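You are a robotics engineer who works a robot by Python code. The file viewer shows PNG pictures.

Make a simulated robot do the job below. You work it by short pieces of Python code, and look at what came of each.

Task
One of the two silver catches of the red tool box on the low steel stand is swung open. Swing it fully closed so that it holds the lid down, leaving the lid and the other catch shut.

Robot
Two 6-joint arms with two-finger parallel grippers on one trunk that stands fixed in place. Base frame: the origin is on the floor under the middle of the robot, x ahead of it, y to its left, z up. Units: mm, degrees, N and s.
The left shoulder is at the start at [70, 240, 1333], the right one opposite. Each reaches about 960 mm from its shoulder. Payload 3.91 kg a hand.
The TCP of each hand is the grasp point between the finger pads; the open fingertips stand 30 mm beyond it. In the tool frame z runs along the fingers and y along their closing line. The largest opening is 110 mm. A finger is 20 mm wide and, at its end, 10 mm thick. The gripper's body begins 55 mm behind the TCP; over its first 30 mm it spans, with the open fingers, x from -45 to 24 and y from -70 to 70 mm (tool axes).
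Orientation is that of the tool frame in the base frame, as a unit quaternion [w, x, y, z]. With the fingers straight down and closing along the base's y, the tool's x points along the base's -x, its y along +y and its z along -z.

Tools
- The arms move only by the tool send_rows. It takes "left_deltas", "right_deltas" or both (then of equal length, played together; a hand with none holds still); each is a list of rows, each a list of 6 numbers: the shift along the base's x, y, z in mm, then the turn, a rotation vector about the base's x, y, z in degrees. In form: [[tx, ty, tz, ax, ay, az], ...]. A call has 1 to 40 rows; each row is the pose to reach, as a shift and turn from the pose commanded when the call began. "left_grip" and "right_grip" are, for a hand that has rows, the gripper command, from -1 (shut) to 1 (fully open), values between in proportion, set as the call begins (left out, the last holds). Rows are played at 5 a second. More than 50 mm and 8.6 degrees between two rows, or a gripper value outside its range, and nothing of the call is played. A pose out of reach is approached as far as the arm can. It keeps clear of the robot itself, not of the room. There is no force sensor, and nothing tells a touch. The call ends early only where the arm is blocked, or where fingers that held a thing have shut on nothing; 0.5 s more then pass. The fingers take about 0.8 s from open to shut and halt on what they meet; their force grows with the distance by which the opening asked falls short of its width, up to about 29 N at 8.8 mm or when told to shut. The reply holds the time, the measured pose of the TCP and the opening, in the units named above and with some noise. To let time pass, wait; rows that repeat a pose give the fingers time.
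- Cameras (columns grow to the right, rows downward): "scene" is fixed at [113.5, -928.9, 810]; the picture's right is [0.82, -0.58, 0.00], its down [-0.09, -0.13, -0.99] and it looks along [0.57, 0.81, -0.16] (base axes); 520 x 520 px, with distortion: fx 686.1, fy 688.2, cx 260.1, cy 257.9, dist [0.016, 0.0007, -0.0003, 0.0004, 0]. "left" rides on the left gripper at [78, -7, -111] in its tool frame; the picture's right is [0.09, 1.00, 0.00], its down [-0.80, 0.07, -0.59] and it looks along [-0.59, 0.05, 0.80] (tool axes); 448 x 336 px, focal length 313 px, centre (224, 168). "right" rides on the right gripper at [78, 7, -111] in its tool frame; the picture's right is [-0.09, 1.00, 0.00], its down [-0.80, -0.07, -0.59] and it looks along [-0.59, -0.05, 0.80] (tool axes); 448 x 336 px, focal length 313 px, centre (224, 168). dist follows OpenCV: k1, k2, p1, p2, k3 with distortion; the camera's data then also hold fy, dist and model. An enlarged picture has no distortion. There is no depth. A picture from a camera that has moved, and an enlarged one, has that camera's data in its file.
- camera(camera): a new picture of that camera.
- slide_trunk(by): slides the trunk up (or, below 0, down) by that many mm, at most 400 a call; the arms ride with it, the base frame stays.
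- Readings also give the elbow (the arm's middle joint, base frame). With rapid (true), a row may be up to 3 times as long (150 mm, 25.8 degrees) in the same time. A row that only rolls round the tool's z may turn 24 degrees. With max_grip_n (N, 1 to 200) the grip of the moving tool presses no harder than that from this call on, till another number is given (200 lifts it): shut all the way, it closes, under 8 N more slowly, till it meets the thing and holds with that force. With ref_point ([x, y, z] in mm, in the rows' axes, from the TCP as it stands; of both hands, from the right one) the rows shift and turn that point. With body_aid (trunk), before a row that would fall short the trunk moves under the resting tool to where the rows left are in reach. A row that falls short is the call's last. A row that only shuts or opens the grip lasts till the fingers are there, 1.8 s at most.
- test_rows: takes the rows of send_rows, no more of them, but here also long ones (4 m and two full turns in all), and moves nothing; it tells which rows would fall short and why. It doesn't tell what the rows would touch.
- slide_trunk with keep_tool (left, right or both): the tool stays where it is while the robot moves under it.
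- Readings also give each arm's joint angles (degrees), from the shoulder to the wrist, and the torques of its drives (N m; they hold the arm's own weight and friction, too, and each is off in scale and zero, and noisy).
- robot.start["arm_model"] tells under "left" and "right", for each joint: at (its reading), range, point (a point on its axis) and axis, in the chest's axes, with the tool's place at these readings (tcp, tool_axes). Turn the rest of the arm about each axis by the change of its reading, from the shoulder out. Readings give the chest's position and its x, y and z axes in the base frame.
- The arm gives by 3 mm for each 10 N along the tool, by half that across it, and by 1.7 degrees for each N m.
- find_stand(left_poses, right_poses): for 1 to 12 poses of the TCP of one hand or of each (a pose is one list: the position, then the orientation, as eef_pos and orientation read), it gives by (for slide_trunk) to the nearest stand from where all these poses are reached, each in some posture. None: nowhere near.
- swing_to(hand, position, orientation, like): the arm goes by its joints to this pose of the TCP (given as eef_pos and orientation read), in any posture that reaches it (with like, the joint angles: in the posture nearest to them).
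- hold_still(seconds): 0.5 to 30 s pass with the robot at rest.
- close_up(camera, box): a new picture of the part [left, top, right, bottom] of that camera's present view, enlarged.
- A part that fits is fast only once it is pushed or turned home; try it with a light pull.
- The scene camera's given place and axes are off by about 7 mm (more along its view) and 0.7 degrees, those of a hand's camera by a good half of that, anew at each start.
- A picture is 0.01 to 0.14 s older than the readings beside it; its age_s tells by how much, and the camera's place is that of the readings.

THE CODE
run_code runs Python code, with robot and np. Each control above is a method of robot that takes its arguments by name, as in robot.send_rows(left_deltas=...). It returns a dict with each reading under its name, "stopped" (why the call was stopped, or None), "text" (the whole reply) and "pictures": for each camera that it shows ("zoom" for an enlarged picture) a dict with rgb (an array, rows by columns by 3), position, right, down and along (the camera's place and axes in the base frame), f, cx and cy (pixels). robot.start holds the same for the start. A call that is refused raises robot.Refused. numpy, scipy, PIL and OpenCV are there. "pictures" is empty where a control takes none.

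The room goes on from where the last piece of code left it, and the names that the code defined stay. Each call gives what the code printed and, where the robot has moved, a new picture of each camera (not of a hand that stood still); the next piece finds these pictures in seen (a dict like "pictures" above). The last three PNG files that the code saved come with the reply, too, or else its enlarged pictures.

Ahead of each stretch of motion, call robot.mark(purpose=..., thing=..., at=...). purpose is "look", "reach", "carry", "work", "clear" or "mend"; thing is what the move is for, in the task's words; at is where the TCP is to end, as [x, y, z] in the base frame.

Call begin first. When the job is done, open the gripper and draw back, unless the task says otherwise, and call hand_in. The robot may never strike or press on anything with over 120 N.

Request:
begin()

```text
The code runs in /workdir/runs/start0.
t: 0.0
left_eef_pos: [691.9, -40.2, 816.7]
left_orientation: [-0.001, 0.0, 1.0, 0.0]
left_finger_gap: 110.2
left_joint angles: [46.7, -22.5, 0.0, 30.9, -15.5, -80.1, 19.5]
left_joint torques: [22.18, -7.23, 1.11, 8.62, -0.18, -0.03, -0.13]
left_elbow: [360.0, 82.9, 1089.3]
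right_eef_pos: [288.6, -409.2, 764.8]
right_orientation: [0.0, -0.001, 1.0, 0.001]
right_finger_gap: 109.7
right_joint angles: [-26.4, 34.8, 0.0, 112.1, 31.0, -82.2, 12.5]
right_joint torques: [0.41, 10.89, 0.99, 6.84, -0.02, -0.01, -0.08]
right_elbow: [-63.5, -473.8, 1025.9]
trunk travel left (down, up): [-828.0, 112.0]
chest position: [3.3, -2.2, 1332.6]
chest axes: [[1.0, 0.0002, -0.0023], [-0.0002, 1.0, 0.0017], [0.0023, -0.0017, 1.0]]
at 0 s; pictures: scene, right, left
```

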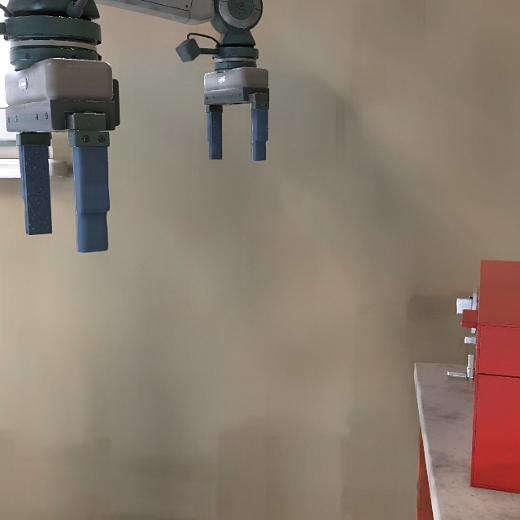

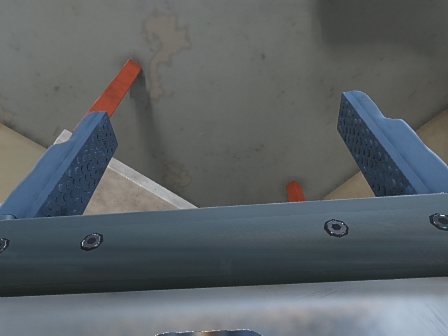

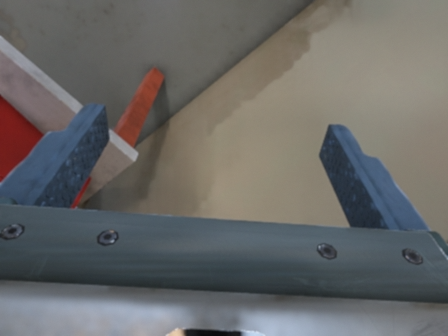

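```python
print(robot.start.keys())
for k,v in robot.start['pictures'].items():
    print(k,{a:b for a,b in v.items() if a!='rgb'})
print(robot.start['arm_model'])
r=robot.close_up(camera='scene',box=[410,270,520,400])
r2=robot.close_up(camera='scene',box=[360,240,520,520])
```

```text
dict_keys(['stopped', 'text', 't', 'left_eef_pos', 'left_orientation', 'left_finger_gap', 'left_joint angles', 'left_joint torques', 'left_elbow', 'right_eef_pos', 'right_orientation', 'right_finger_gap', 'right_joint angles', 'right_joint torques', 'right_elbow', 'trunk travel left (down, up)', 'chest position', 'chest axes', 'pictures', 'arm_model'])
scene {'position': array([ 113.5, -928.9,  810. ]), 'right': array([ 0.8162, -0.5777,  0.    ]), 'down': array([-0.0904, -0.1277, -0.9877]), 'along': array([ 0.5706,  0.8062, -0.1565]), 'f': 686.1, 'cx': 260.1, 'cy': 257.9, 'fy': 688.2, 'dist': array([ 0.016 ,  0.0007, -0.0003,  0.0004,  0.    ]), 'model': 'radial', 'age_s': 0.067}
right {'position': array([ 210.5, -402.2,  876.7]), 'right': array([8.640e-02, 9.963e-01, 8.000e-04]), 'down': array([ 0.8022, -0.07  ,  0.593 ]), 'along': array([ 0.5908, -0.0506, -0.8052]), 'f': 313.3, 'cx': 224.0, 'cy': 168.0, 'age_s': 0.05}
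left {'position': array([612.3, -48.3, 926.6]), 'right': array([-0.089 ,  0.9961,  0.0016]), 'down': array([0.8018, 0.0708, 0.5933]), 'along': array([ 0.5909,  0.0542, -0.805 ]), 'f': 313.3, 'cx': 224.0, 'cy': 168.0, 'age_s': 0.02}
{'left': {'at': [46.67, -22.54, 0.0, 30.89, -15.46, -80.12, 19.53], 'range': [[-66.0, 170.0], [-23.0, 147.0], [0.0, 0.0], [2.0, 144.0], [-164.0, 164.0], [-115.0, 115.0], [-172.0, 172.0]], 'point': [[67.0, 168.1, 0.5], [67.0, 242.3, 0.4], [149.8, 195.0, -77.3], [356.7, 84.7, -243.9], [458.9, 42.8, -282.3], [686.4, -37.7, -323.3], [686.6, -37.9, -378.3]], 'axis': [[0.0, -1.0, 0.0017], [0.6845, 0.0013, 0.729], [0.0, 0.0, 0.0], [-0.2794, -0.9232, 0.264], [-0.9292, 0.3292, 0.1677], [-0.3338, -0.9427, 0.0012], [-0.0033, 0.0025, 1.0]], 'slides': [False, False, False, False, False, False, False], 'tcp': [687.1, -38.2, -513.3], 'tool_axes': [[-1.0, -0.0006, -0.0033], [-0.0005, 1.0, -0.0025], [0.0033, -0.0025, -1.0]]}, 'right': {'at': [-26.38, 34.81, 0.0, 112.06, 31.03, -82.18, 12.46], 'range': [[-66.0, 170.0], [-23.0, 147.0], [0.0, 0.0], [2.0, 144.0], [-164.0, 164.0], [-115.0, 115.0], [-172.0, 172.0]], 'point': [[67.0, -163.5, 1.1], [67.0, -237.7, 1.3], [22.3, -308.0, -89.2], [-64.0, -472.3, -309.1], [47.5, -458.2, -341.4], [284.4, -405.8, -374.2], [284.6, -405.9, -429.2]], 'axis': [[0.0, -1.0, 0.0017], [-0.8969, 0.0008, 0.4423], [0.0, 0.0, 0.0], [0.2525, -0.8201, 0.5135], [0.9676, 0.2142, -0.1337], [0.2165, -0.9763, 0.003], [0.0031, -0.0024, -1.0]], 'slides': [False, False, False, False, False, False, False], 'tcp': [285.0, -406.2, -564.2], 'tool_axes': [[-1.0, -0.0008, -0.0031], [-0.0008, 1.0, -0.0024], [0.0031, -0.0024, -1.0]]}}
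at 0 s; pictures: 002_zoom.png, 003_zoom.png
```

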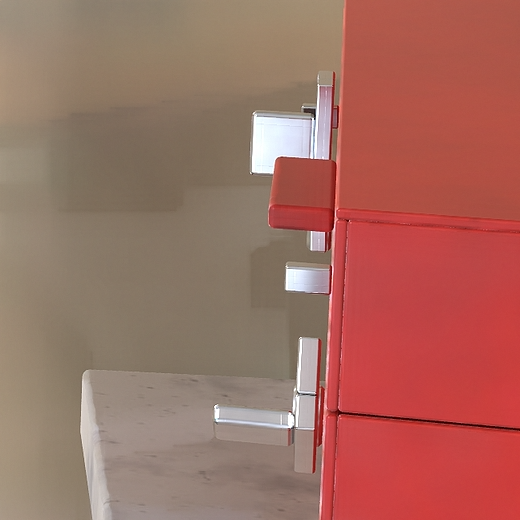

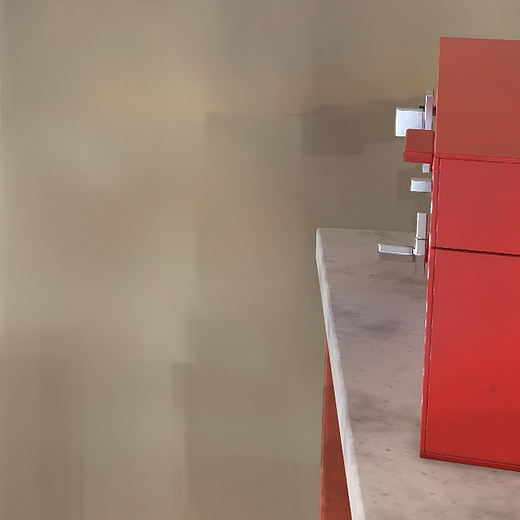

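```python
import cv2
from PIL import Image
from scipy.spatial.transform import Rotation as Rot
P0=robot.start['pictures']
def ray(p,u,v):
    if 'dist' in p and p.get('dist') is not None:
        K=np.array([[p['f'],0,p['cx']],[0,p.get('fy',p['f']),p['cy']],[0,0,1]])
        x,y=cv2.undistortPoints(np.array([[[u,v]]],float),K,np.array(p['dist']))[0,0]
    else:
        x,y=(u-p['cx'])/p['f'],(v-p['cy'])/p.get('fy',p['f'])
    d=np.array(p['along'])+x*np.array(p['right'])+y*np.array(p['down'])
    return np.array(p['position'],float),d/np.linalg.norm(d)
def tri(*rs):
    A=np.zeros((3,3));b=np.zeros(3)
    for o,d in rs:
        M=np.eye(3)-np.outer(d,d);A+=M;b+=M@o
    x=np.linalg.solve(A,b)
    return x,[round(float(np.linalg.norm(np.cross(x-o,d))),1) for o,d in rs]
def atz(r,z):
    o,d=r;return o+d*(z-o[2])/d[2]
def proj(p,X):
    d=np.array(X,float)-p['position']
    z=d@p['along'];return np.array([p['cx']+p['f']*(d@p['right'])/z,p['cy']+p.get('fy',p['f'])*(d@p['down'])/z])
c,e=tri(ray(P0['scene'],414.8,363),ray(P0['left'],137,154))
print(c,e)
z=c[2]
for u,v in [(414.8,363),(433,518),(474,364),(471,486),(519,493)]:
    print((u,v),atz(ray(P0['scene'],u,v),z))
for u,v in [(137,154),(0,37),(80,205)]:
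    print('L',(u,v),atz(ray(P0['left'],u,v),z))
for u,v in [(64,130),(196,207)]:
    print('R',(u,v),atz(ray(P0['right'],u,v),z))
for n in ['left','right']:
    Image.fromarray(P0[n]['rgb']).resize((1344,1008),Image.LANCZOS).save(n+'0.png')
r=robot.close_up(camera='scene',box=[430,280,500,350])
Image.fromarray(r['pictures']['zoom']['rgb']).save('z.png')
```

```text
[ 948.01652851 -180.60193848  457.04103155] [7.9, 7.9]
(414.8, 363) [ 964.48716824 -174.36726206  457.04103155]
(433, 518) [ 608.57781568 -519.59148775  457.04103155]
(474, 364) [1040.9190255  -234.57780954  457.04103155]
(471, 486) [ 691.52132735 -499.75621664  457.04103155]
(519, 493) [ 720.04663873 -537.83570829  457.04103155]
L (137, 154) [ 939.53287244 -175.61240648  457.04103155]
L (0, 37) [ 754.50833832 -354.55635094  457.04103155]
L (80, 205) [1076.00543314 -300.59089016  457.04103155]
R (64, 130) [ 425.40398889 -665.66067583  457.04103155]
R (196, 207) [ 602.32329172 -487.31564207  457.04103155]
at 0 s; pictures: left0.png, right0.png, z.png
```

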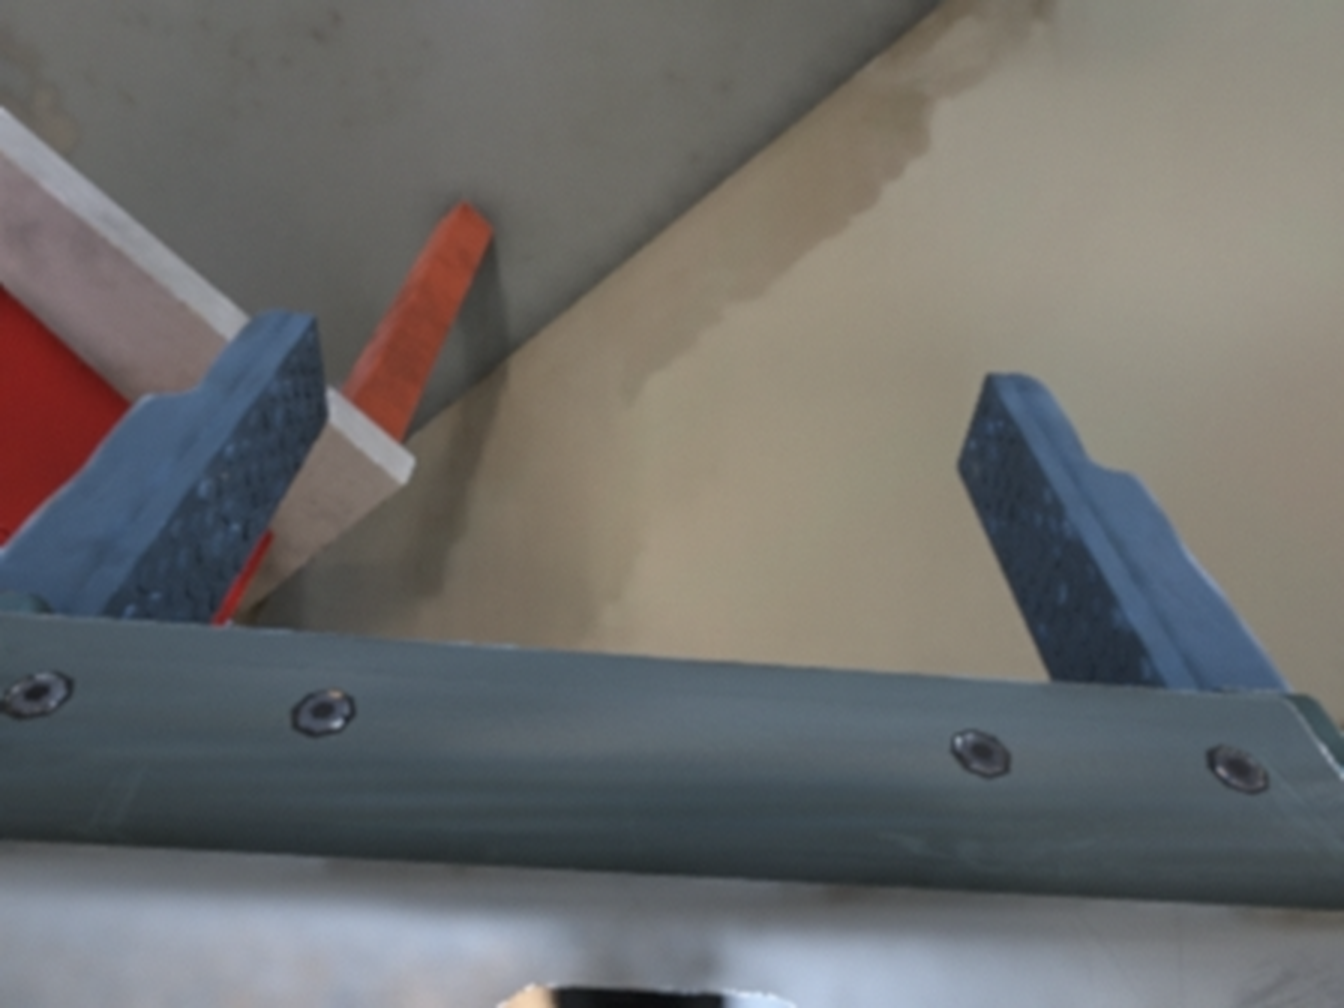

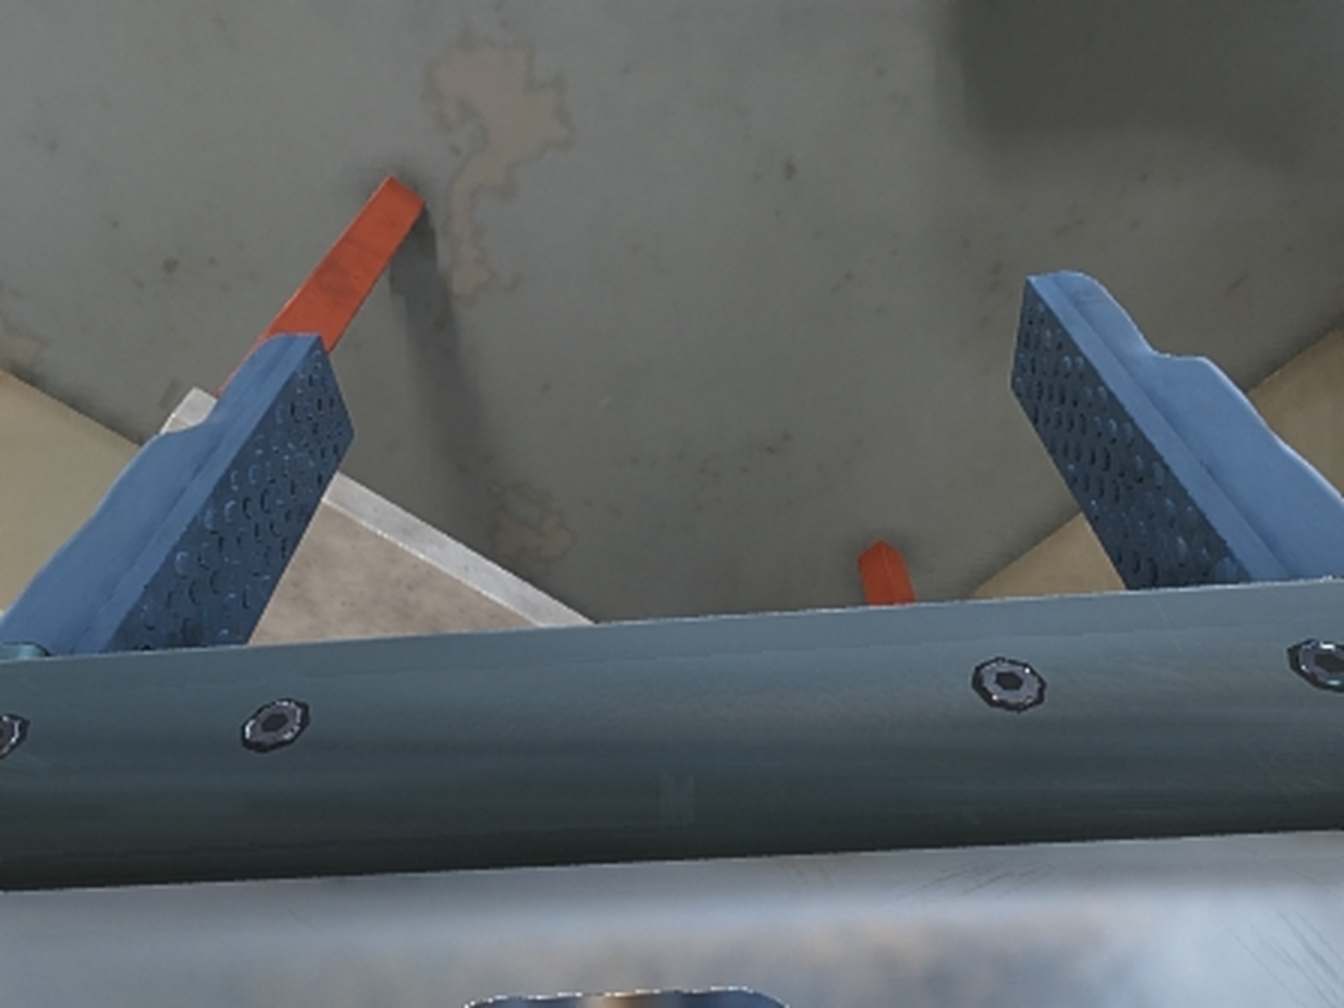

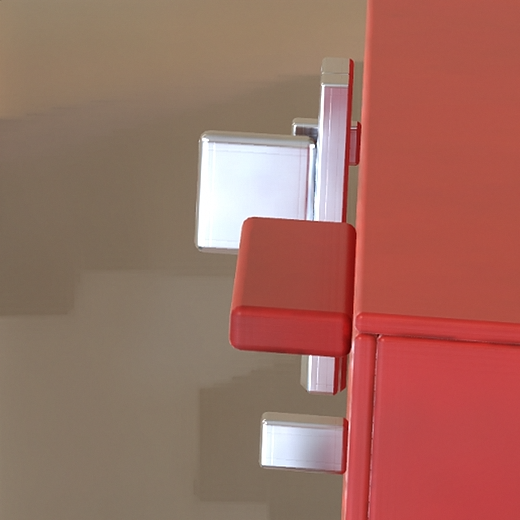

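```python
r=robot.close_up(camera='scene',box=[425,325,495,395])
Z1=r['pictures']['zoom']
Image.fromarray(Z1['rgb']).resize((1040,1040),Image.LANCZOS).save('z.png')
S=P0['scene']
for z in [450,457,470]:
    b=atz(ray(S,471,486),z)
    o,d=ray(S,478,325); t=np.linalg.norm((b-o)[:2])/np.linalg.norm(d[:2]); top=o+d*t
    o,d=ray(S,476,373); t=np.linalg.norm((b-o)[:2])/np.linalg.norm(d[:2]); seam=o+d*t
    far=atz(ray(S,481,260.5),top[2])
    print(z,b,top,seam,far,np.linalg.norm(far-top),np.degrees(np.arctan2(*(far-top)[[1,0]])))
    s=atz(ray(S,519,327),top[2])-top; print(np.degrees(np.arctan2(s[1],s[0])))
    a=atz(ray(P0['left'],0,95),z);a2=atz(ray(P0['left'],44,134),z);a3=atz(ray(P0['left'],91,178),z);print(a,a2,a3,np.degrees(np.arctan2(*(a3-a)[[1,0]])))
```

```text
450 [ 703.05203422 -491.19540593  450.        ] [ 702.52570808 -490.48737707  628.62392901] [ 702.75682947 -490.79806934  576.71563764] [1055.73052351 -227.07851295  628.62392901] 440.6107934938276 36.71439927517522
-46.67792378690735
[ 848.33788976 -388.68682381  450.        ] [ 916.24217989 -336.22522315  450.        ] [1008.65208976 -270.25990976  450.        ] 36.45393292405496
457 [ 691.58852244 -499.70632859  457.        ] [ 691.07243042 -499.01206696  632.15068595] [ 691.29905778 -499.31671799  581.25172247] [1037.40937444 -240.72504186  632.15068595] 432.0433613981145 36.71439927517521
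-46.677923786907314
[ 844.8711142  -383.68743697  457.        ] [ 911.77806898 -331.9963592   457.        ] [1002.83072042 -266.99990269  457.        ] 36.45393292405493
470 [ 670.29914343 -515.51232782  470.        ] [ 669.80205763 -514.8436339   638.7003774 ] [ 670.02033894 -515.13706549  589.67588   ] [1003.38438332 -266.06859556  638.7003774 ] 416.13241607750405 36.714399275175204
-46.67792378690726
[ 838.43281675 -374.40286142  470.        ] [ 903.48757729 -324.1427547   470.        ] [ 992.01960593 -260.94560385  470.        ] 36.45393292405496
at 0 s; pictures: z.png
```

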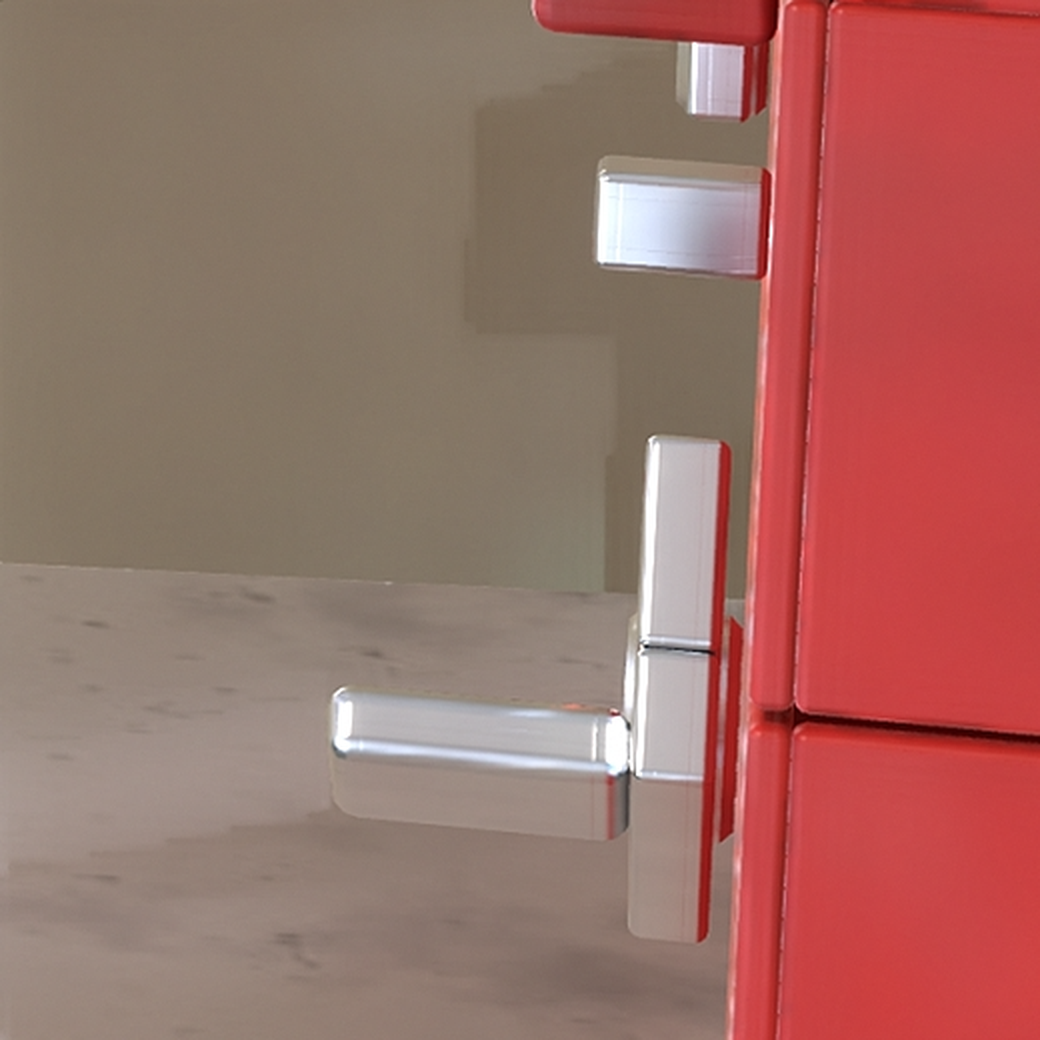

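```python
yaw=np.radians(36.6)
U=np.array([np.cos(yaw),np.sin(yaw),0]) # along front, to the left as seen from front
Nin=np.array([np.sin(yaw),-np.cos(yaw),0]) # into box
Zu=np.array([0,0,1.])
def quat(R):
    q=Rot.from_matrix(R).as_quat();return [float(q[3]),float(q[0]),float(q[1]),float(q[2])]
def Rq(q): return Rot.from_quat([q[1],q[2],q[3],q[0]]).as_matrix()
def Rtool(ang):
    a=np.radians(ang); x=-U*np.cos(a)+Zu*np.sin(a); z=Nin; return np.column_stack([x,np.cross(z,x),z])
piv=np.array([765,-445,560.])
def tcp(ang,out,r=35): return piv+Rtool(ang)[:,0]*r-Nin*out
poses=[list(tcp(0,140))+quat(Rtool(0))]+[list(tcp(a,42))+quat(Rtool(a)) for a in (0,30,60,95)]+[list(tcp(90,140))+quat(Rtool(90))]
poses=[[float(x) for x in p] for p in poses]
print(robot.find_stand(right_poses=poses)['text'])
from scipy.optimize import least_squares
M=robot.start['arm_model']['right']
def fk(q,chest):
    T=np.eye(4);pts=[]
    for i in range(7):
        ax=np.array(M['axis'][i]);p=np.array(M['point'][i])
        pts.append((T@np.r_[p,1])[:3]+chest)
        if np.linalg.norm(ax)<.5: continue
        R=Rot.from_rotvec(ax/np.linalg.norm(ax)*np.radians(q[i]-M['at'][i])).as_matrix()
        A=np.eye(4);A[:3,:3]=R;A[:3,3]=p-R@p;T=T@A
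    return (T@np.r_[M['tcp'],1])[:3]+chest,T[:3,:3]@np.array(M['tool_axes']).T,pts
idx=[0,1,3,4,5,6]
lo=np.array(M['range'])[idx,0];hi=np.array(M['range'])[idx,1]
def ik(p,R,chest,q0):
    def f(x):
        q=np.zeros(7);q[idx]=x;pp,RR,_=fk(q,chest)
        return np.r_[pp-p,200*Rot.from_matrix(RR@R.T).as_rotvec()]
    s=least_squares(f,np.clip(np.array(q0)[idx],lo+.01,hi-.01),bounds=(lo,hi));q=np.zeros(7);q[idx]=s.x
    return q,np.linalg.norm(s.fun)
np.set_printoptions(precision=2,suppress=True,linewidth=150)
q0=robot.start['right_joint angles'];R0=Rq(robot.start['right_orientation']);p0=np.array(robot.start['right_eef_pos'])
for by in (-200,-280,-350,-400):
    ch=np.array(robot.start['chest position'])+[0,0,by];q=q0
    print('by',by)
    rv=Rot.from_matrix(Rtool(0)@R0.T).as_rotvec()
    for s in np.linspace(0,1,9)[1:]:
        q,e=ik((p0+[0,0,by])*(1-s)+s*np.array(poses[0][:3]),Rot.from_rotvec(rv*s).as_matrix()@R0,ch,q);print('  way',q,round(e,1))
    for p in poses:
        q,e=ik(np.array(p[:3]),Rq(p[3:]),ch,q);print(q,round(e,1),fk(q,ch)[2][3])
print(np.degrees(rv))
```

```text
by: -500.0
by -200
  way [-19.7   24.56   0.   110.12  12.09 -86.53   4.97] 0.0
  way [-14.37  15.45   0.   106.75  -6.6  -85.07  -2.37] 0.0
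  way [ -9.8    8.06   0.   101.32 -23.84 -79.02  -6.87] 0.0
  way [ -5.43   2.67   0.    93.94 -40.   -70.97  -6.99] 0.0
  way [ -0.76  -0.8    0.    84.6  -56.37 -63.35  -2.36] 0.0
  way [  4.72  -2.69   0.    73.04 -74.04 -58.09   6.86] 0.0
  way [ 11.65  -3.38   0.    58.4  -93.05 -56.85  19.84] 0.0
  way [  21.76   -3.24    0.     37.24 -112.21  -61.57   35.6 ] 0.0
[  21.76   -3.24    0.     37.24 -112.21  -61.57   35.6 ] 0.0 [ 241.44 -217.36  761.41]
[  39.79    2.97    0.      5.94 -117.59  -60.6    51.92] 7.5 [ 348.34 -261.68  832.64]
[  42.62    2.67    0.      2.06 -118.25  -62.74   22.86] 0.0 [ 362.95 -259.47  846.66]
[  43.85    2.08    0.      2.   -117.66  -63.03   -8.61] 1.7 [ 369.16 -255.22  852.86]
[  43.16    1.26    0.      5.94 -115.92  -61.2   -47.33] 4.2 [ 365.87 -249.38  849.16]
[  41.5    -5.07    0.      2.   -117.52  -75.08  -39.91] 25.6 [ 356.51 -204.14  841.77]
by -280
  way [-19.79  25.37   0.   111.63  12.8  -87.86   5.6 ] 0.0
  way [-14.36  16.42   0.   109.8   -5.68 -88.15  -2.4 ] 0.0
  way [ -9.74   8.78   0.   105.99 -22.87 -83.42  -8.61] 0.0
  way [ -5.57   2.98   0.   100.42 -38.51 -75.92 -11.15] 0.0
  way [ -1.39  -0.9    0.    93.24 -53.49 -67.95  -9.56] 0.0
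  way [  3.15  -3.08   0.    84.52 -68.93 -61.25  -4.03] 0.0
  way [  8.41  -3.93   0.    74.11 -85.48 -57.05   4.94] 0.0
  way [  14.8    -3.81    0.     61.47 -102.91  -56.35   16.33] 0.0
[  14.8    -3.81    0.     61.47 -102.91  -56.35   16.33] 0.0 [ 194.95 -213.27  663.64]
[  25.21    3.3     0.     46.2  -101.1   -53.3    23.17] 0.0 [ 263.52 -264.11  692.48]
[ 24.68   3.14   0.    50.   -98.76 -52.86 -10.89] 0.0 [ 260.21 -262.99  690.66]
[ 25.82   2.49   0.    50.41 -98.1  -53.   -42.88] 0.0 [ 267.5  -258.28  694.29]
[ 28.74   1.38   0.    46.57 -99.6  -53.8  -76.87] 0.0 [ 285.65 -250.34  704.53]
[  18.06   -5.86    0.     62.42 -101.71  -56.63  -78.89] 0.0 [ 216.55 -198.66  672.51]
by -350
  way [-19.85  26.11   0.   112.94  13.45 -89.     6.18] 0.0
  way [-14.22  17.32   0.   112.37  -4.83 -90.87  -2.36] 0.0
  way [ -9.4    9.46   0.   109.84 -22.09 -87.34 -10.07] 0.0
  way [ -5.17   3.28   0.   105.62 -37.5  -80.35 -14.63] 0.0
  way [ -1.15  -0.99   0.    99.95 -51.57 -72.18 -15.43] 0.0
  way [  3.    -3.47   0.    93.02 -65.36 -64.5  -12.68] 0.0
  way [  7.55  -4.48   0.    84.91 -79.78 -58.37  -6.73] 0.0
  way [ 12.75  -4.39   0.    75.52 -95.3  -54.51   1.92] 0.0
[ 12.75  -4.39   0.    75.52 -95.3  -54.51   1.92] 0.0 [ 180.84 -209.16  589.71]
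[ 21.85   3.77   0.    62.84 -90.43 -51.85   6.52] 0.0 [ 241.92 -267.46  611.97]
[ 22.1    3.58   0.    65.29 -88.49 -51.94 -26.91] 0.0 [ 243.6  -266.12  612.65]
[ 23.56   2.82   0.    65.22 -88.14 -52.22 -58.65] 0.0 [ 253.09 -260.7   616.89]
[ 26.18   1.56   0.    62.   -89.78 -52.68 -92.89] 0.0 [ 269.83 -251.68  625.3 ]
[ 16.79  -6.68   0.    75.34 -94.65 -55.13 -92.87] 0.0 [ 207.89 -192.81  599.97]
by -400
  way [-19.88  26.65   0.   113.85  13.94 -89.82   6.61] 0.0
  way [-14.05  17.99   0.   114.15  -4.19 -92.83  -2.29] 0.0
  way [ -8.99   9.98   0.   112.46 -21.55 -90.2  -11.08] 0.0
  way [ -4.59   3.51   0.   109.08 -36.93 -83.59 -17.06] 0.0
  way [ -0.52  -1.06   0.   104.31 -50.51 -75.32 -19.48] 0.0
  way [  3.54  -3.77   0.    98.4  -63.27 -67.07 -18.52] 0.0
  way [  7.87  -4.91   0.    91.48 -76.18 -59.84 -14.56] 0.0
  way [ 12.65  -4.84   0.    83.57 -90.03 -54.22  -7.87] 0.0
[ 12.65  -4.84   0.    83.57 -90.03 -54.22  -7.87] 0.0 [ 180.13 -205.96  539.77]
[ 21.27   4.12   0.    71.65 -83.65 -52.17  -3.92] 0.0 [ 238.08 -270.01  560.42]
[ 21.89   3.91   0.    73.54 -81.94 -52.51 -37.07] 0.0 [ 242.15 -268.48  562.15]
[ 23.52   3.08   0.    73.21 -81.8  -52.84 -68.66] 0.0 [ 252.84 -262.51  566.87]
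[  26.06    1.7     0.     70.13  -83.58  -53.1  -102.93] 0.0 [ 269.08 -252.67  574.92]
[  17.18   -7.31    0.     82.71  -89.83  -54.99 -102.34] 0.0 [ 210.36 -188.38  551.44]
[-86.72 -28.78  28.55]
at 0 s; pictures: scene
```

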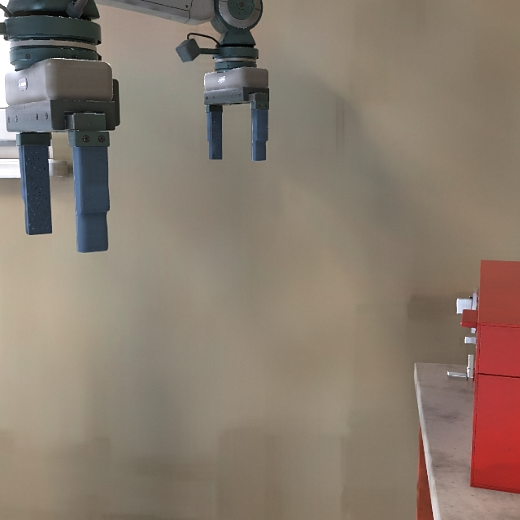

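```python
for p in poses: print(np.round(p[:3]),robot.find_stand(right_poses=[p])['text'])
rv=np.degrees(Rot.from_matrix(Rtool(0)@R0.T).as_rotvec())
print(robot.test_rows(right_deltas=[[float(x) for x in np.r_[np.array(poses[0][:3])-p0,rv]]])['text'])
print(robot.test_rows(right_deltas=[[float(x) for x in np.r_[np.array(p[:3])-p0+[0,0,320],np.degrees(Rot.from_matrix(Rq(p[3:])@R0.T).as_rotvec())]] for p in poses])['text'])
for u,v in [(312,0),(137,145)]: print(atz(ray(P0['left'],u,v),0))
```

```text
[ 653. -353.  560.] by: -400.0
[ 712. -432.  560.] by: -500.0
[ 716. -429.  578.] by: -500.0
[ 726. -422.  590.] by: -500.0
[ 742. -409.  595.] by: -500.0
[ 682. -333.  595.] by: -400.0
right hand would fall short: row 1 (row 1: the arm is stretched; short by 101.0 mm and 23.0 degrees; the last pose is in reach with the trunk moved by -250.0 mm; with body_aid the robot looks for a place from which the rows are in reach)
every row is in reach
[724.51 196.02   0.  ]
[1219.94 -296.71    0.  ]
at 0 s; pictures: scene
```

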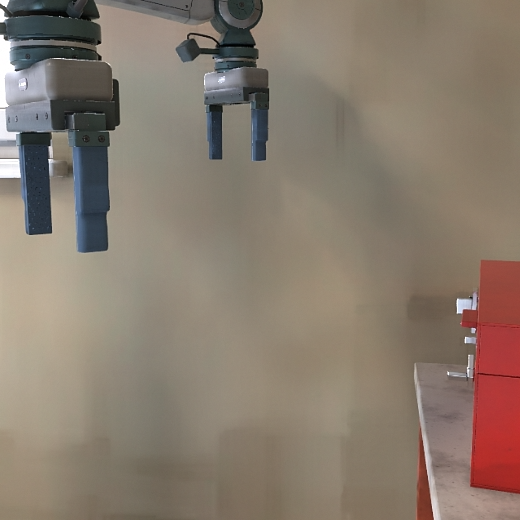

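```python
def camat(p,R):
    return dict(position=p+R@np.array([78,7,-111.]),right=R@np.array([-.0864,.9963,0]),down=R@np.array([-.8022,-.07,-.593]),along=R@np.array([-.5908,-.0506,.8052]),f=313.3,cx=224,cy=168)
ps=p0+[0,0,-300];pe=np.array(poses[0][:3])
rv=Rot.from_matrix(Rtool(0)@R0.T).as_rotvec()
for s in np.linspace(.3,1,8):
  for sr in (s,min(1,s*1.3)):
    c=camat(ps*(1-s)+pe*s,Rot.from_rotvec(rv*sr).as_matrix()@R0)
    print(round(s,2),round(sr,2),c['position'],proj(c,piv),proj(c,piv+U*260),proj(c,[691,-499,632]),proj(c,[1037,-240,632]))
```

```text
0.3 0.3 [ 301.3  -353.29  580.3 ] [151.82 397.67] [254.81 472.5 ] [ 47.32 439.93] [263.73 552.13]
0.3 0.39 [ 295.69 -346.6   569.99] [147.64 365.36] [238.18 448.39] [ 48.54 387.97] [237.75 520.36]
0.4 0.4 [ 331.56 -340.39  578.29] [145.18 346.53] [238.69 437.36] [ 39.24 364.65] [237.29 511.43]
0.4 0.52 [ 324.5  -334.45  562.83] [147.36 308.8 ] [223.59 406.19] [ 50.6  306.81] [212.08 469.19]
0.5 0.5 [ 362.12 -329.64  575.03] [145.48 299.13] [228.57 403.91] [ 39.35 296.42] [218.06 471.87]
0.5 0.65 [ 354.15 -326.19  554.29] [155.91 258.63] [217.27 367.53] [ 62.3  236.13] [196.81 421.37]
0.6 0.6 [ 393.14 -321.18  570.87] [151.67 255.2 ] [223.69 372.87] [ 45.65 233.56] [205.12 434.5 ]
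0.6 0.78 [ 384.95 -321.97  545.2 ] [171.69 214.27] [217.72 333.27] [ 81.15 173.07] [189.96 378.09]
0.7 0.7 [ 424.77 -315.09  566.19] [163.05 214.24] [223.31 344.68] [ 56.79 174.12] [197.5  399.92]
0.7 0.91 [ 417.18 -321.71  536.44] [193.79 175.01] [223.58 303.83] [105.89 114.72] [189.77 339.82]
0.8 0.8 [ 457.16 -311.38  561.38] [179.27 175.54] [226.76 319.63] [ 71.97 115.72] [194.28 368.45]
0.8 1 [ 451.66 -322.01  533.96] [214.18 145.15] [231.62 285.63] [125.01  66.44] [193.31 316.18]
0.9 0.9 [ 490.42 -310.02  556.86] [200.44 138.18] [233.41 297.93] [90.83 55.18] [194.63 340.23]
0.9 1 [ 488.15 -316.44  543.48] [219.99 125.46] [236.76 282.92] [120.07  32.23] [195.39 315.77]
1.0 1.0 [ 524.63 -310.87  553.  ] [227.25 100.85] [242.71 279.79] [113.6  -12.54] [197.78 315.3 ]
1.0 1 [ 524.63 -310.87  553.  ] [227.25 100.85] [242.71 279.79] [113.6  -12.54] [197.78 315.3 ]
at 0 s; pictures: none, as the robot has not moved
```

```python
def ease(n):
    t=np.linspace(0,1,n+1)[1:];return t*t*(3-2*t)
def rows_to(pa,Ra,pb,Rb,n):
    rv=np.degrees(Rot.from_matrix(Rb@Ra.T).as_rotvec())
    return [[float(x) for x in np.r_[(pb-pa)*s,rv*s]] for s in ease(n)]
def show(r):
    for k in ['t','stopped','right_eef_pos','right_orientation','right_finger_gap','right_joint angles','right_joint torques','chest position']: print(k,r.get(k))
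pre=tcp(0,150)
robot.mark(purpose='reach',thing='open silver catch of the red tool box',at=[float(x) for x in pre])
r=robot.slide_trunk(by=-300);show(r)
pa=np.array(r['right_eef_pos']);Ra=Rq(r['right_orientation'])
rows=rows_to(pa,Ra,pre,Rtool(0),18)
t=robot.test_rows(right_deltas=rows)['text'];print(t)
if 'every row' in t:
    r=robot.send_rows(right_deltas=rows,right_grip=-0.1);show(r)
    r1=r
```

```text
t 4.1
stopped None
right_eef_pos [287.5, -408.7, 466.1]
right_orientation [0.0, 0.0, 1.0, 0.001]
right_finger_gap 109.7
right_joint angles [-26.3, 35.1, 0.0, 112.2, 31.4, -82.3, 12.6]
right_joint torques [0.88, 10.98, 1.04, 6.73, 0.0, 0.1, -0.09]
chest position [2.2, -1.1, 1032.9]
every row is in reach
t 8.8
stopped None
right_eef_pos [645.8, -345.5, 559.5]
right_orientation [0.221, -0.224, 0.672, -0.67]
right_finger_gap 49.4
right_joint angles [12.7, -4.8, 0.0, 68.2, -100.9, -55.6, 11.0]
right_joint torques [13.5, -0.72, 1.19, 9.01, -0.88, -0.19, -0.15]
chest position [3.1, -0.1, 1030.9]
at 9 s; pictures: scene, right, left
```

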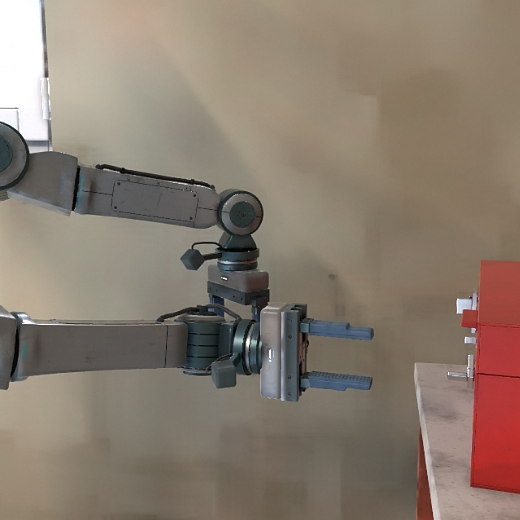

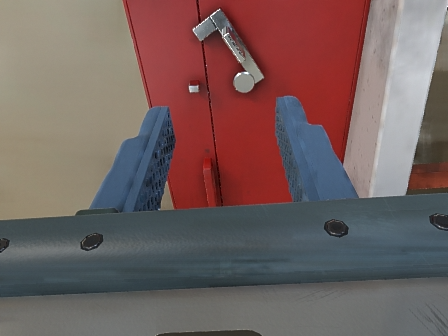

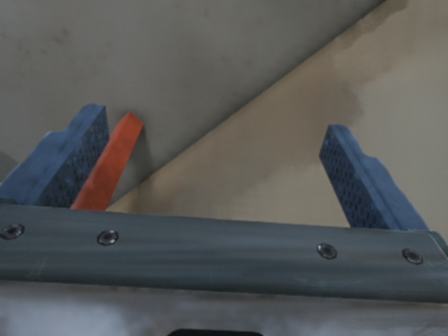

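```python
H1=seen['right'];S1=seen['scene']
r=robot.close_up(camera='right',box=[160,0,300,105]);HZ1=r['pictures']['zoom']
print({a:b for a,b in HZ1.items() if a!='rgb'},HZ1['rgb'].shape)
print({a:b for a,b in Z1.items() if a!='rgb'},Z1['rgb'].shape)
im=Image.fromarray(HZ1['rgb']);im.resize((im.width*3,im.height*3),Image.LANCZOS).save('hz.png')
r=robot.close_up(camera='scene',box=[295,305,395,405]);SZ1=r['pictures']['zoom']
Image.fromarray(SZ1['rgb']).resize((1040,1040),Image.LANCZOS).save('sz.png')
```

```text
{'position': array([ 518.2, -304.1,  553.8]), 'right': array([ 0.07,  0.05, -1.  ]), 'down': array([0.29, 0.96, 0.07]), 'along': array([ 0.96, -0.29,  0.05]), 'f': 1002.5, 'cx': 204.8, 'cy': 537.6, 'age_s': 0.024} (336, 448, 3)
{'position': array([ 113.5, -928.9,  810. ]), 'right': array([ 0.82, -0.58,  0.  ]), 'down': array([-0.09, -0.13, -0.99]), 'along': array([ 0.57,  0.81, -0.16]), 'f': 5116.3, 'cx': -1227.8, 'cy': -498.0, 'age_s': 0.067} (520, 520, 3)
at 9 s; pictures: hz.png, sz.png
```

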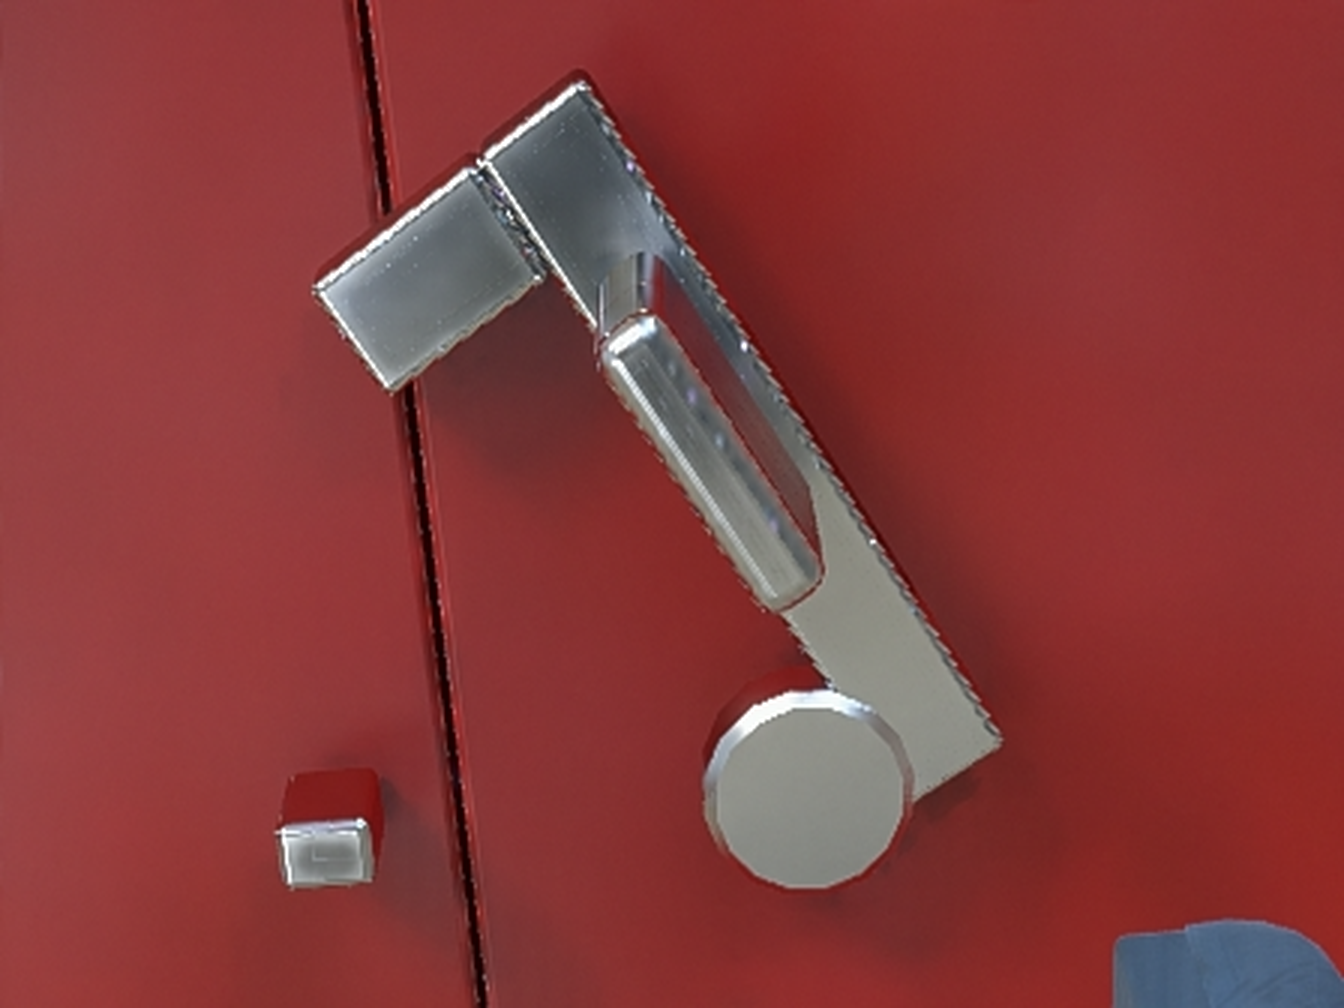

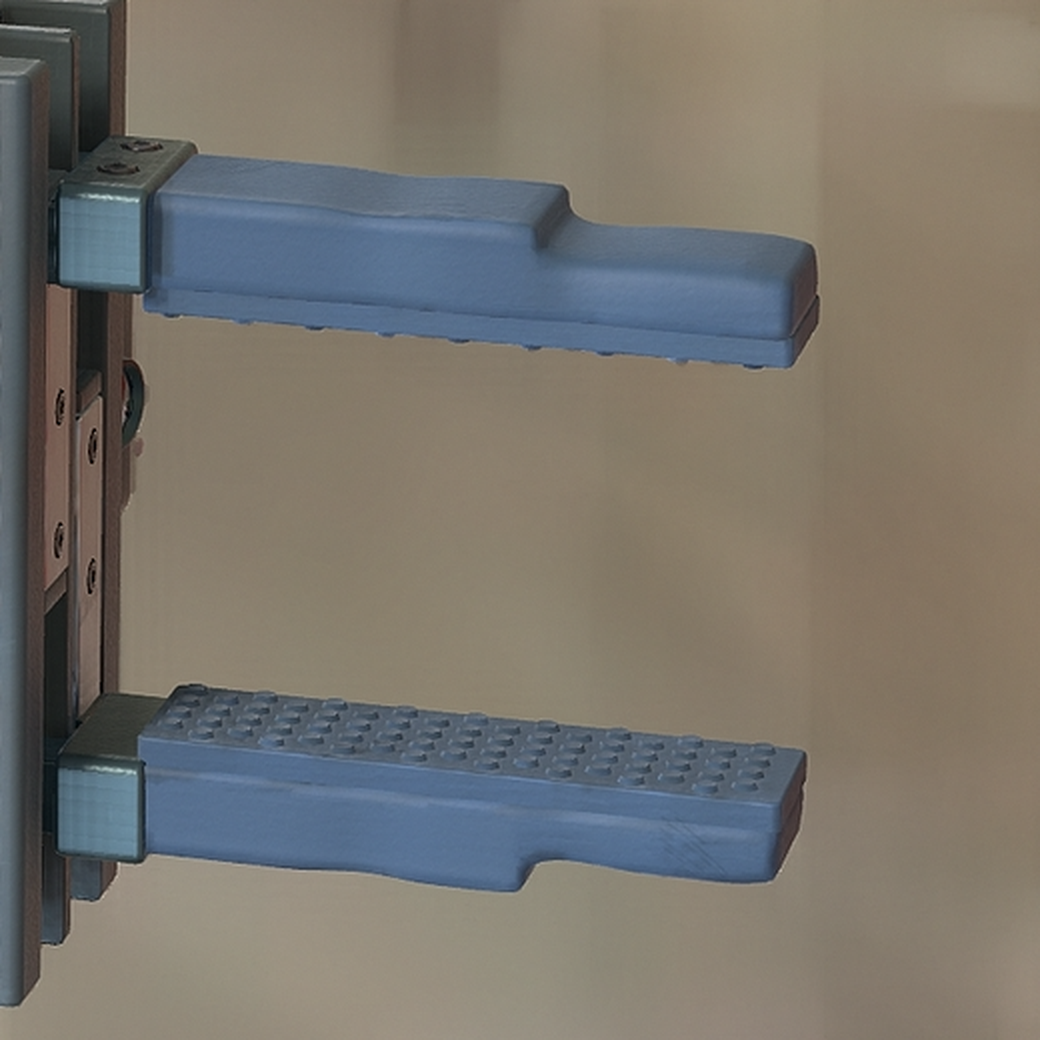

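```python
p1=np.array(r1['right_eef_pos']);R1=Rq(r1['right_orientation']);g=r1['right_finger_gap']
obs={(10,-1):(793,368),(10,1):(780,804),(-10,1):(807,750)}
offs=[]
for (x,sy),uv in obs.items():
    X=p1+R1@np.array([x,sy*g/2,30]);pp=proj(SZ1,X)*2;print(X,pp,uv,(np.array(uv)-pp))
    o,d=ray(SZ1,uv[0]/2,uv[1]/2);offs.append(X-(o+d*((X-o)@d)))
print(offs)
soff=np.mean(offs,0)
for x in (10,-10):
  for sy in (-1,1): print(x,sy,proj(H1,p1+R1@np.array([x,sy*g/2,30])), proj(P0['right'],p0+R0@np.array([x,sy*55,30])))
def loc(X): return np.array([(X-piv)@U,-(X-piv)@Nin,X[2]])
prs={'keepT':((598,180),(280,825)),'keepB':((595,265),(370,820)),'piv':((624,722),(810,792)),'tabo':((331,778),(628,333)),'beak':((648,437),(315,290)),'armo':((635,775),(585,85)),'armi':((628,935),(1002,742))}
for k,(s,h) in prs.items():
    o,d=ray(Z1,s[0]/2,s[1]/2)
    X,e=tri((o+soff,d),ray(HZ1,h[0]/3,h[1]/3));X0,e0=tri((o,d),ray(HZ1,h[0]/3,h[1]/3))
    print(k,X,loc(X),e,'raw',loc(X0),e0)
r=robot.close_up(camera='right',box=[130,80,330,210]);HZf=r['pictures']['zoom']
im=Image.fromarray(HZf['rgb']);im.resize((im.width*3,im.height*3),Image.LANCZOS).save('hz.png')
for x in (10,-10):
  for sy in (-1,1): print(x,sy,3*proj(HZf,p1+R1@np.array([x,sy*g/2,30])))
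```

```text
[ 655.83 -375.56  584.11] [747.73 446.93] (793, 368) [ 45.27 -78.93]
[ 655.58 -375.5   534.71] [734.98 874.39] (780, 804) [ 45.02 -70.39]
[ 671.62 -363.55  534.65] [763.79 817.63] (807, 750) [ 43.21 -67.63]
[array([-5.01,  1.61, -8.54]), array([-5.19,  1.49, -7.55]), array([-5.05,  1.51, -7.45])]
10 -1 [173.58 113.95] [112.9  118.05]
10 1 [274.69 105.69] [334.59 100.14]
-10 -1 [180.57 148.12] [123.9  151.16]
-10 1 [274.45 141.02] [330.   135.73]
keepT [ 738.55 -442.15  589.95] [-19.54  18.06 589.95] [0.5, 0.5] raw [-16.35  12.97 594.18] [4.1, 4.1]
keepB [ 738.95 -442.02  582.74] [-19.13  17.92 582.74] [0.9, 0.9] raw [-15.94  12.91 586.86] [4.6, 4.6]
piv [ 742.94 -443.58  545.79] [-16.87  14.29 545.79] [1.0, 1.0] raw [-13.7    9.71 549.43] [5.0, 5.0]
tabo [ 695.99 -453.42  555.66] [-60.42  34.38 555.66] [1.2, 1.2] raw [-58.    29.79 559.53] [2.8, 2.8]
beak [ 709.14 -470.27  581.59] [-59.91  13.02 581.59] [0.7, 0.7] raw [-57.67   8.13 585.8 ] [4.5, 4.5]
armo [ 699.48 -477.87  559.72] [-72.2   12.68 559.72] [0.9, 0.9] raw [-70.14   8.12 563.67] [5.0, 5.0]
armi [ 741.54 -445.91  529.49] [-19.38  13.25 529.49] [1.1, 1.1] raw [-16.33   8.9  532.98] [5.2, 5.2]
10 -1 [293.01 295.36]
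10 1 [972.36 239.86]
-10 -1 [340.   524.92]
-10 1 [970.77 477.21]
at 9 s; pictures: hz.png
```

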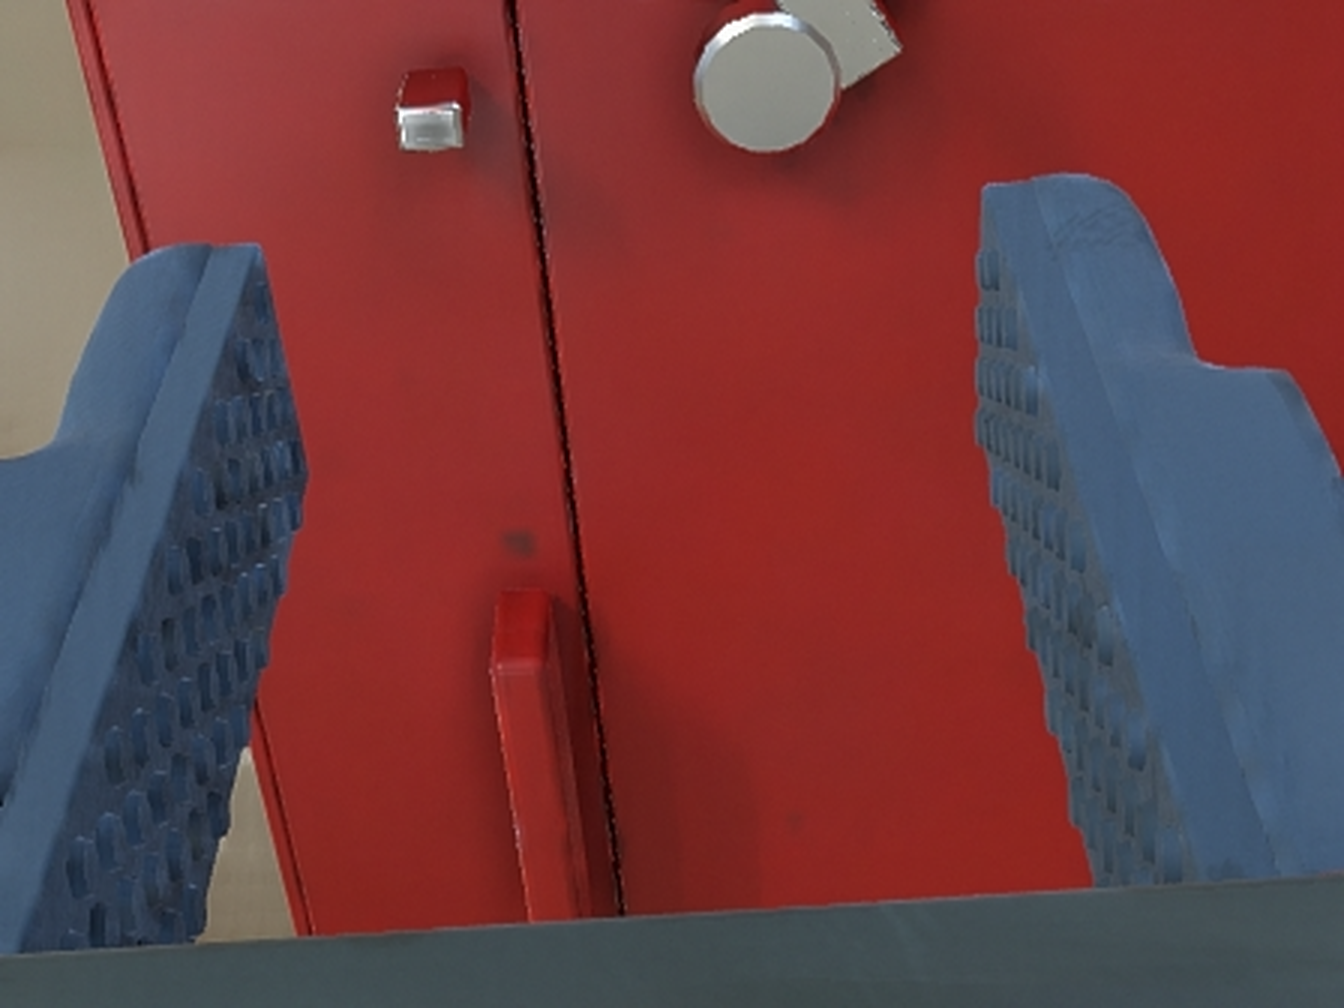

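```python
def adj(p,t,w,Rf=np.eye(3)):
    q=dict(p);R=Rot.from_rotvec(Rf@np.radians(w)).as_matrix()
    q['position']=p['position']+Rf@t
    for k in ('right','down','along'): q[k]=R@p[k]
    return q
fo1={(10,-1):(260,245),(10,1):(983,186),(-10,-1):(308,475),(-10,1):(981,430)}
fo0={(10,-1):(320,335),(10,1):(1029,275),(-10,-1):(354,433),(-10,1):(1012,385)}
names=list(prs)
def res(x):
    th,wh,ts,ws,ex,wx=x[0:3],x[3:6],x[6:9],x[9:12],x[12],x[13];out=[]
    for (a,sy),uv in fo1.items(): out+=list((3*proj(adj(HZf,th,wh,R1),p1+R1@np.array([a*wx,sy*(g/2+ex),30]))-uv)/4)
    for (a,sy),uv in fo0.items(): out+=list((3*proj(adj(P0['right'],th,wh,R0),p0+R0@np.array([a*wx,sy*(54.95+ex),30]))-uv)/2.5)
    for (a,sy),uv in obs.items(): out+=list((2*proj(adj(SZ1,ts,ws),p1+R1@np.array([a*wx,sy*(g/2+ex),30]))-uv)/4)
    for i,k in enumerate(names):
        X=x[14+3*i:17+3*i];s,h=prs[k]
        out+=list((2*proj(adj(Z1,ts,ws),X)-s)/6)+list((3*proj(adj(HZ1,th,wh,R1),X)-h)/6)
    out+=list(th/5)+list(wh/.4)+list(ts/8)+list(ws/.7)+[(ex-.5)/.5,(wx-1)/.05]
    return np.array(out)
x0=np.r_[np.zeros(12),.5,1,np.tile(piv,len(names))]
sol=least_squares(res,x0);x=sol.x;print(x[:14],np.abs(sol.fun).max(),sol.cost)
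cov=np.linalg.inv(sol.jac.T@sol.jac);sd=np.sqrt(np.diag(cov))
PT={k:x[14+3*i:17+3*i] for i,k in enumerate(names)}
for i,k in enumerate(names): print(k,PT[k],loc(PT[k]),sd[14+3*i:17+3*i])
th,wh,ts,ws=x[0:3],x[3:6],x[6:9],x[9:12]
HA=adj(HZ1,th,wh,R1)
def onplane(r,out):
    o,d=r;t=((piv-Nin*out-o)@Nin)/(d@Nin);return o+d*t
ot=loc(PT['tabo'])[1];oa=loc(PT['armo'])[1]
for k,uv,o in [('tabo',(628,330),ot),('tabi',(800,595),ot),('armo',(585,85),oa),('armi',(1002,742),oa),('beak in tip',(390,392),oa),('beak in root',(545,278),oa),('armo top',(482,162),oa),('keep far T',(290,886),loc(PT['keepT'])[1]),('keep far B',(372,882),loc(PT['keepT'])[1])]:
    print(k,loc(onplane(ray(HA,uv[0]/3,uv[1]/3),o)))
SA=adj(S,ts,ws)
b=atz(ray(SA,478,325),623);f=atz(ray(SA,481,260.5),623);print(loc(b),loc(f),np.degrees(np.arctan2(*(f-b)[[1,0]])))
H1A=adj(H1,th,wh,R1)
for uv in [(198,0),(222,205),(123,0),(174,208),(370,0),(344,160)]: print(uv,loc(onplane(ray(H1A,*uv),oa-9)))
```

```text
[-7.12  1.72  5.32  0.6   0.04  0.28  6.24  6.54 -0.42 -0.75  0.28  0.44  0.35  0.95] 4.443612789539013 37.029525074759704
keepT [ 740.85 -438.41  589.76] [-15.46  19.69 589.76] [1.07 0.82 0.63]
keepB [ 741.26 -438.3   582.69] [-15.06  19.53 582.69] [1.07 0.81 0.62]
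piv [ 745.35 -440.12  546.35] [-12.86  15.63 546.35] [1.12 0.82 0.63]
tabo [ 699.79 -449.49  555.89] [-55.02  35.28 555.89] [0.8  0.75 0.49]
beak [ 712.65 -466.06  581.61] [-54.58  14.31 581.61] [0.94 0.9  0.59]
armo [ 703.41 -473.67  560.05] [-66.54  13.7  560.05] [0.92 0.92 0.56]
armi [ 744.15 -442.54  530.3 ] [-15.27  14.41 530.3 ] [1.13 0.83 0.66]
tabo [-54.75  35.28 557.51]
tabi [-35.49  35.28 546.68]
armo [-66.64  13.7  559.67]
armi [-14.99  13.7  530.29]
beak in tip [-46.77  13.7  576.65]
beak in root [-53.86  13.7  563.94]
armo top [-62.22  13.7  567.71]
keep far T [-10.25  19.69 589.57]
keep far B [-10.    19.69 582.77]
[-84.05   6.37 623.  ] [317.55  10.29 623.  ] 37.15830088151414
(198, 0) [-72.27   4.7  575.66]
(222, 205) [127.36   4.7  577.57]
(123, 0) [-77.1    4.7  628.95]
(174, 208) [127.38   4.7  630.61]
(370, 0) [-61.25   4.7  454.09]
(344, 160) [ 77.95   4.7  453.66]
at 9 s; pictures: none, as the robot has not moved
```

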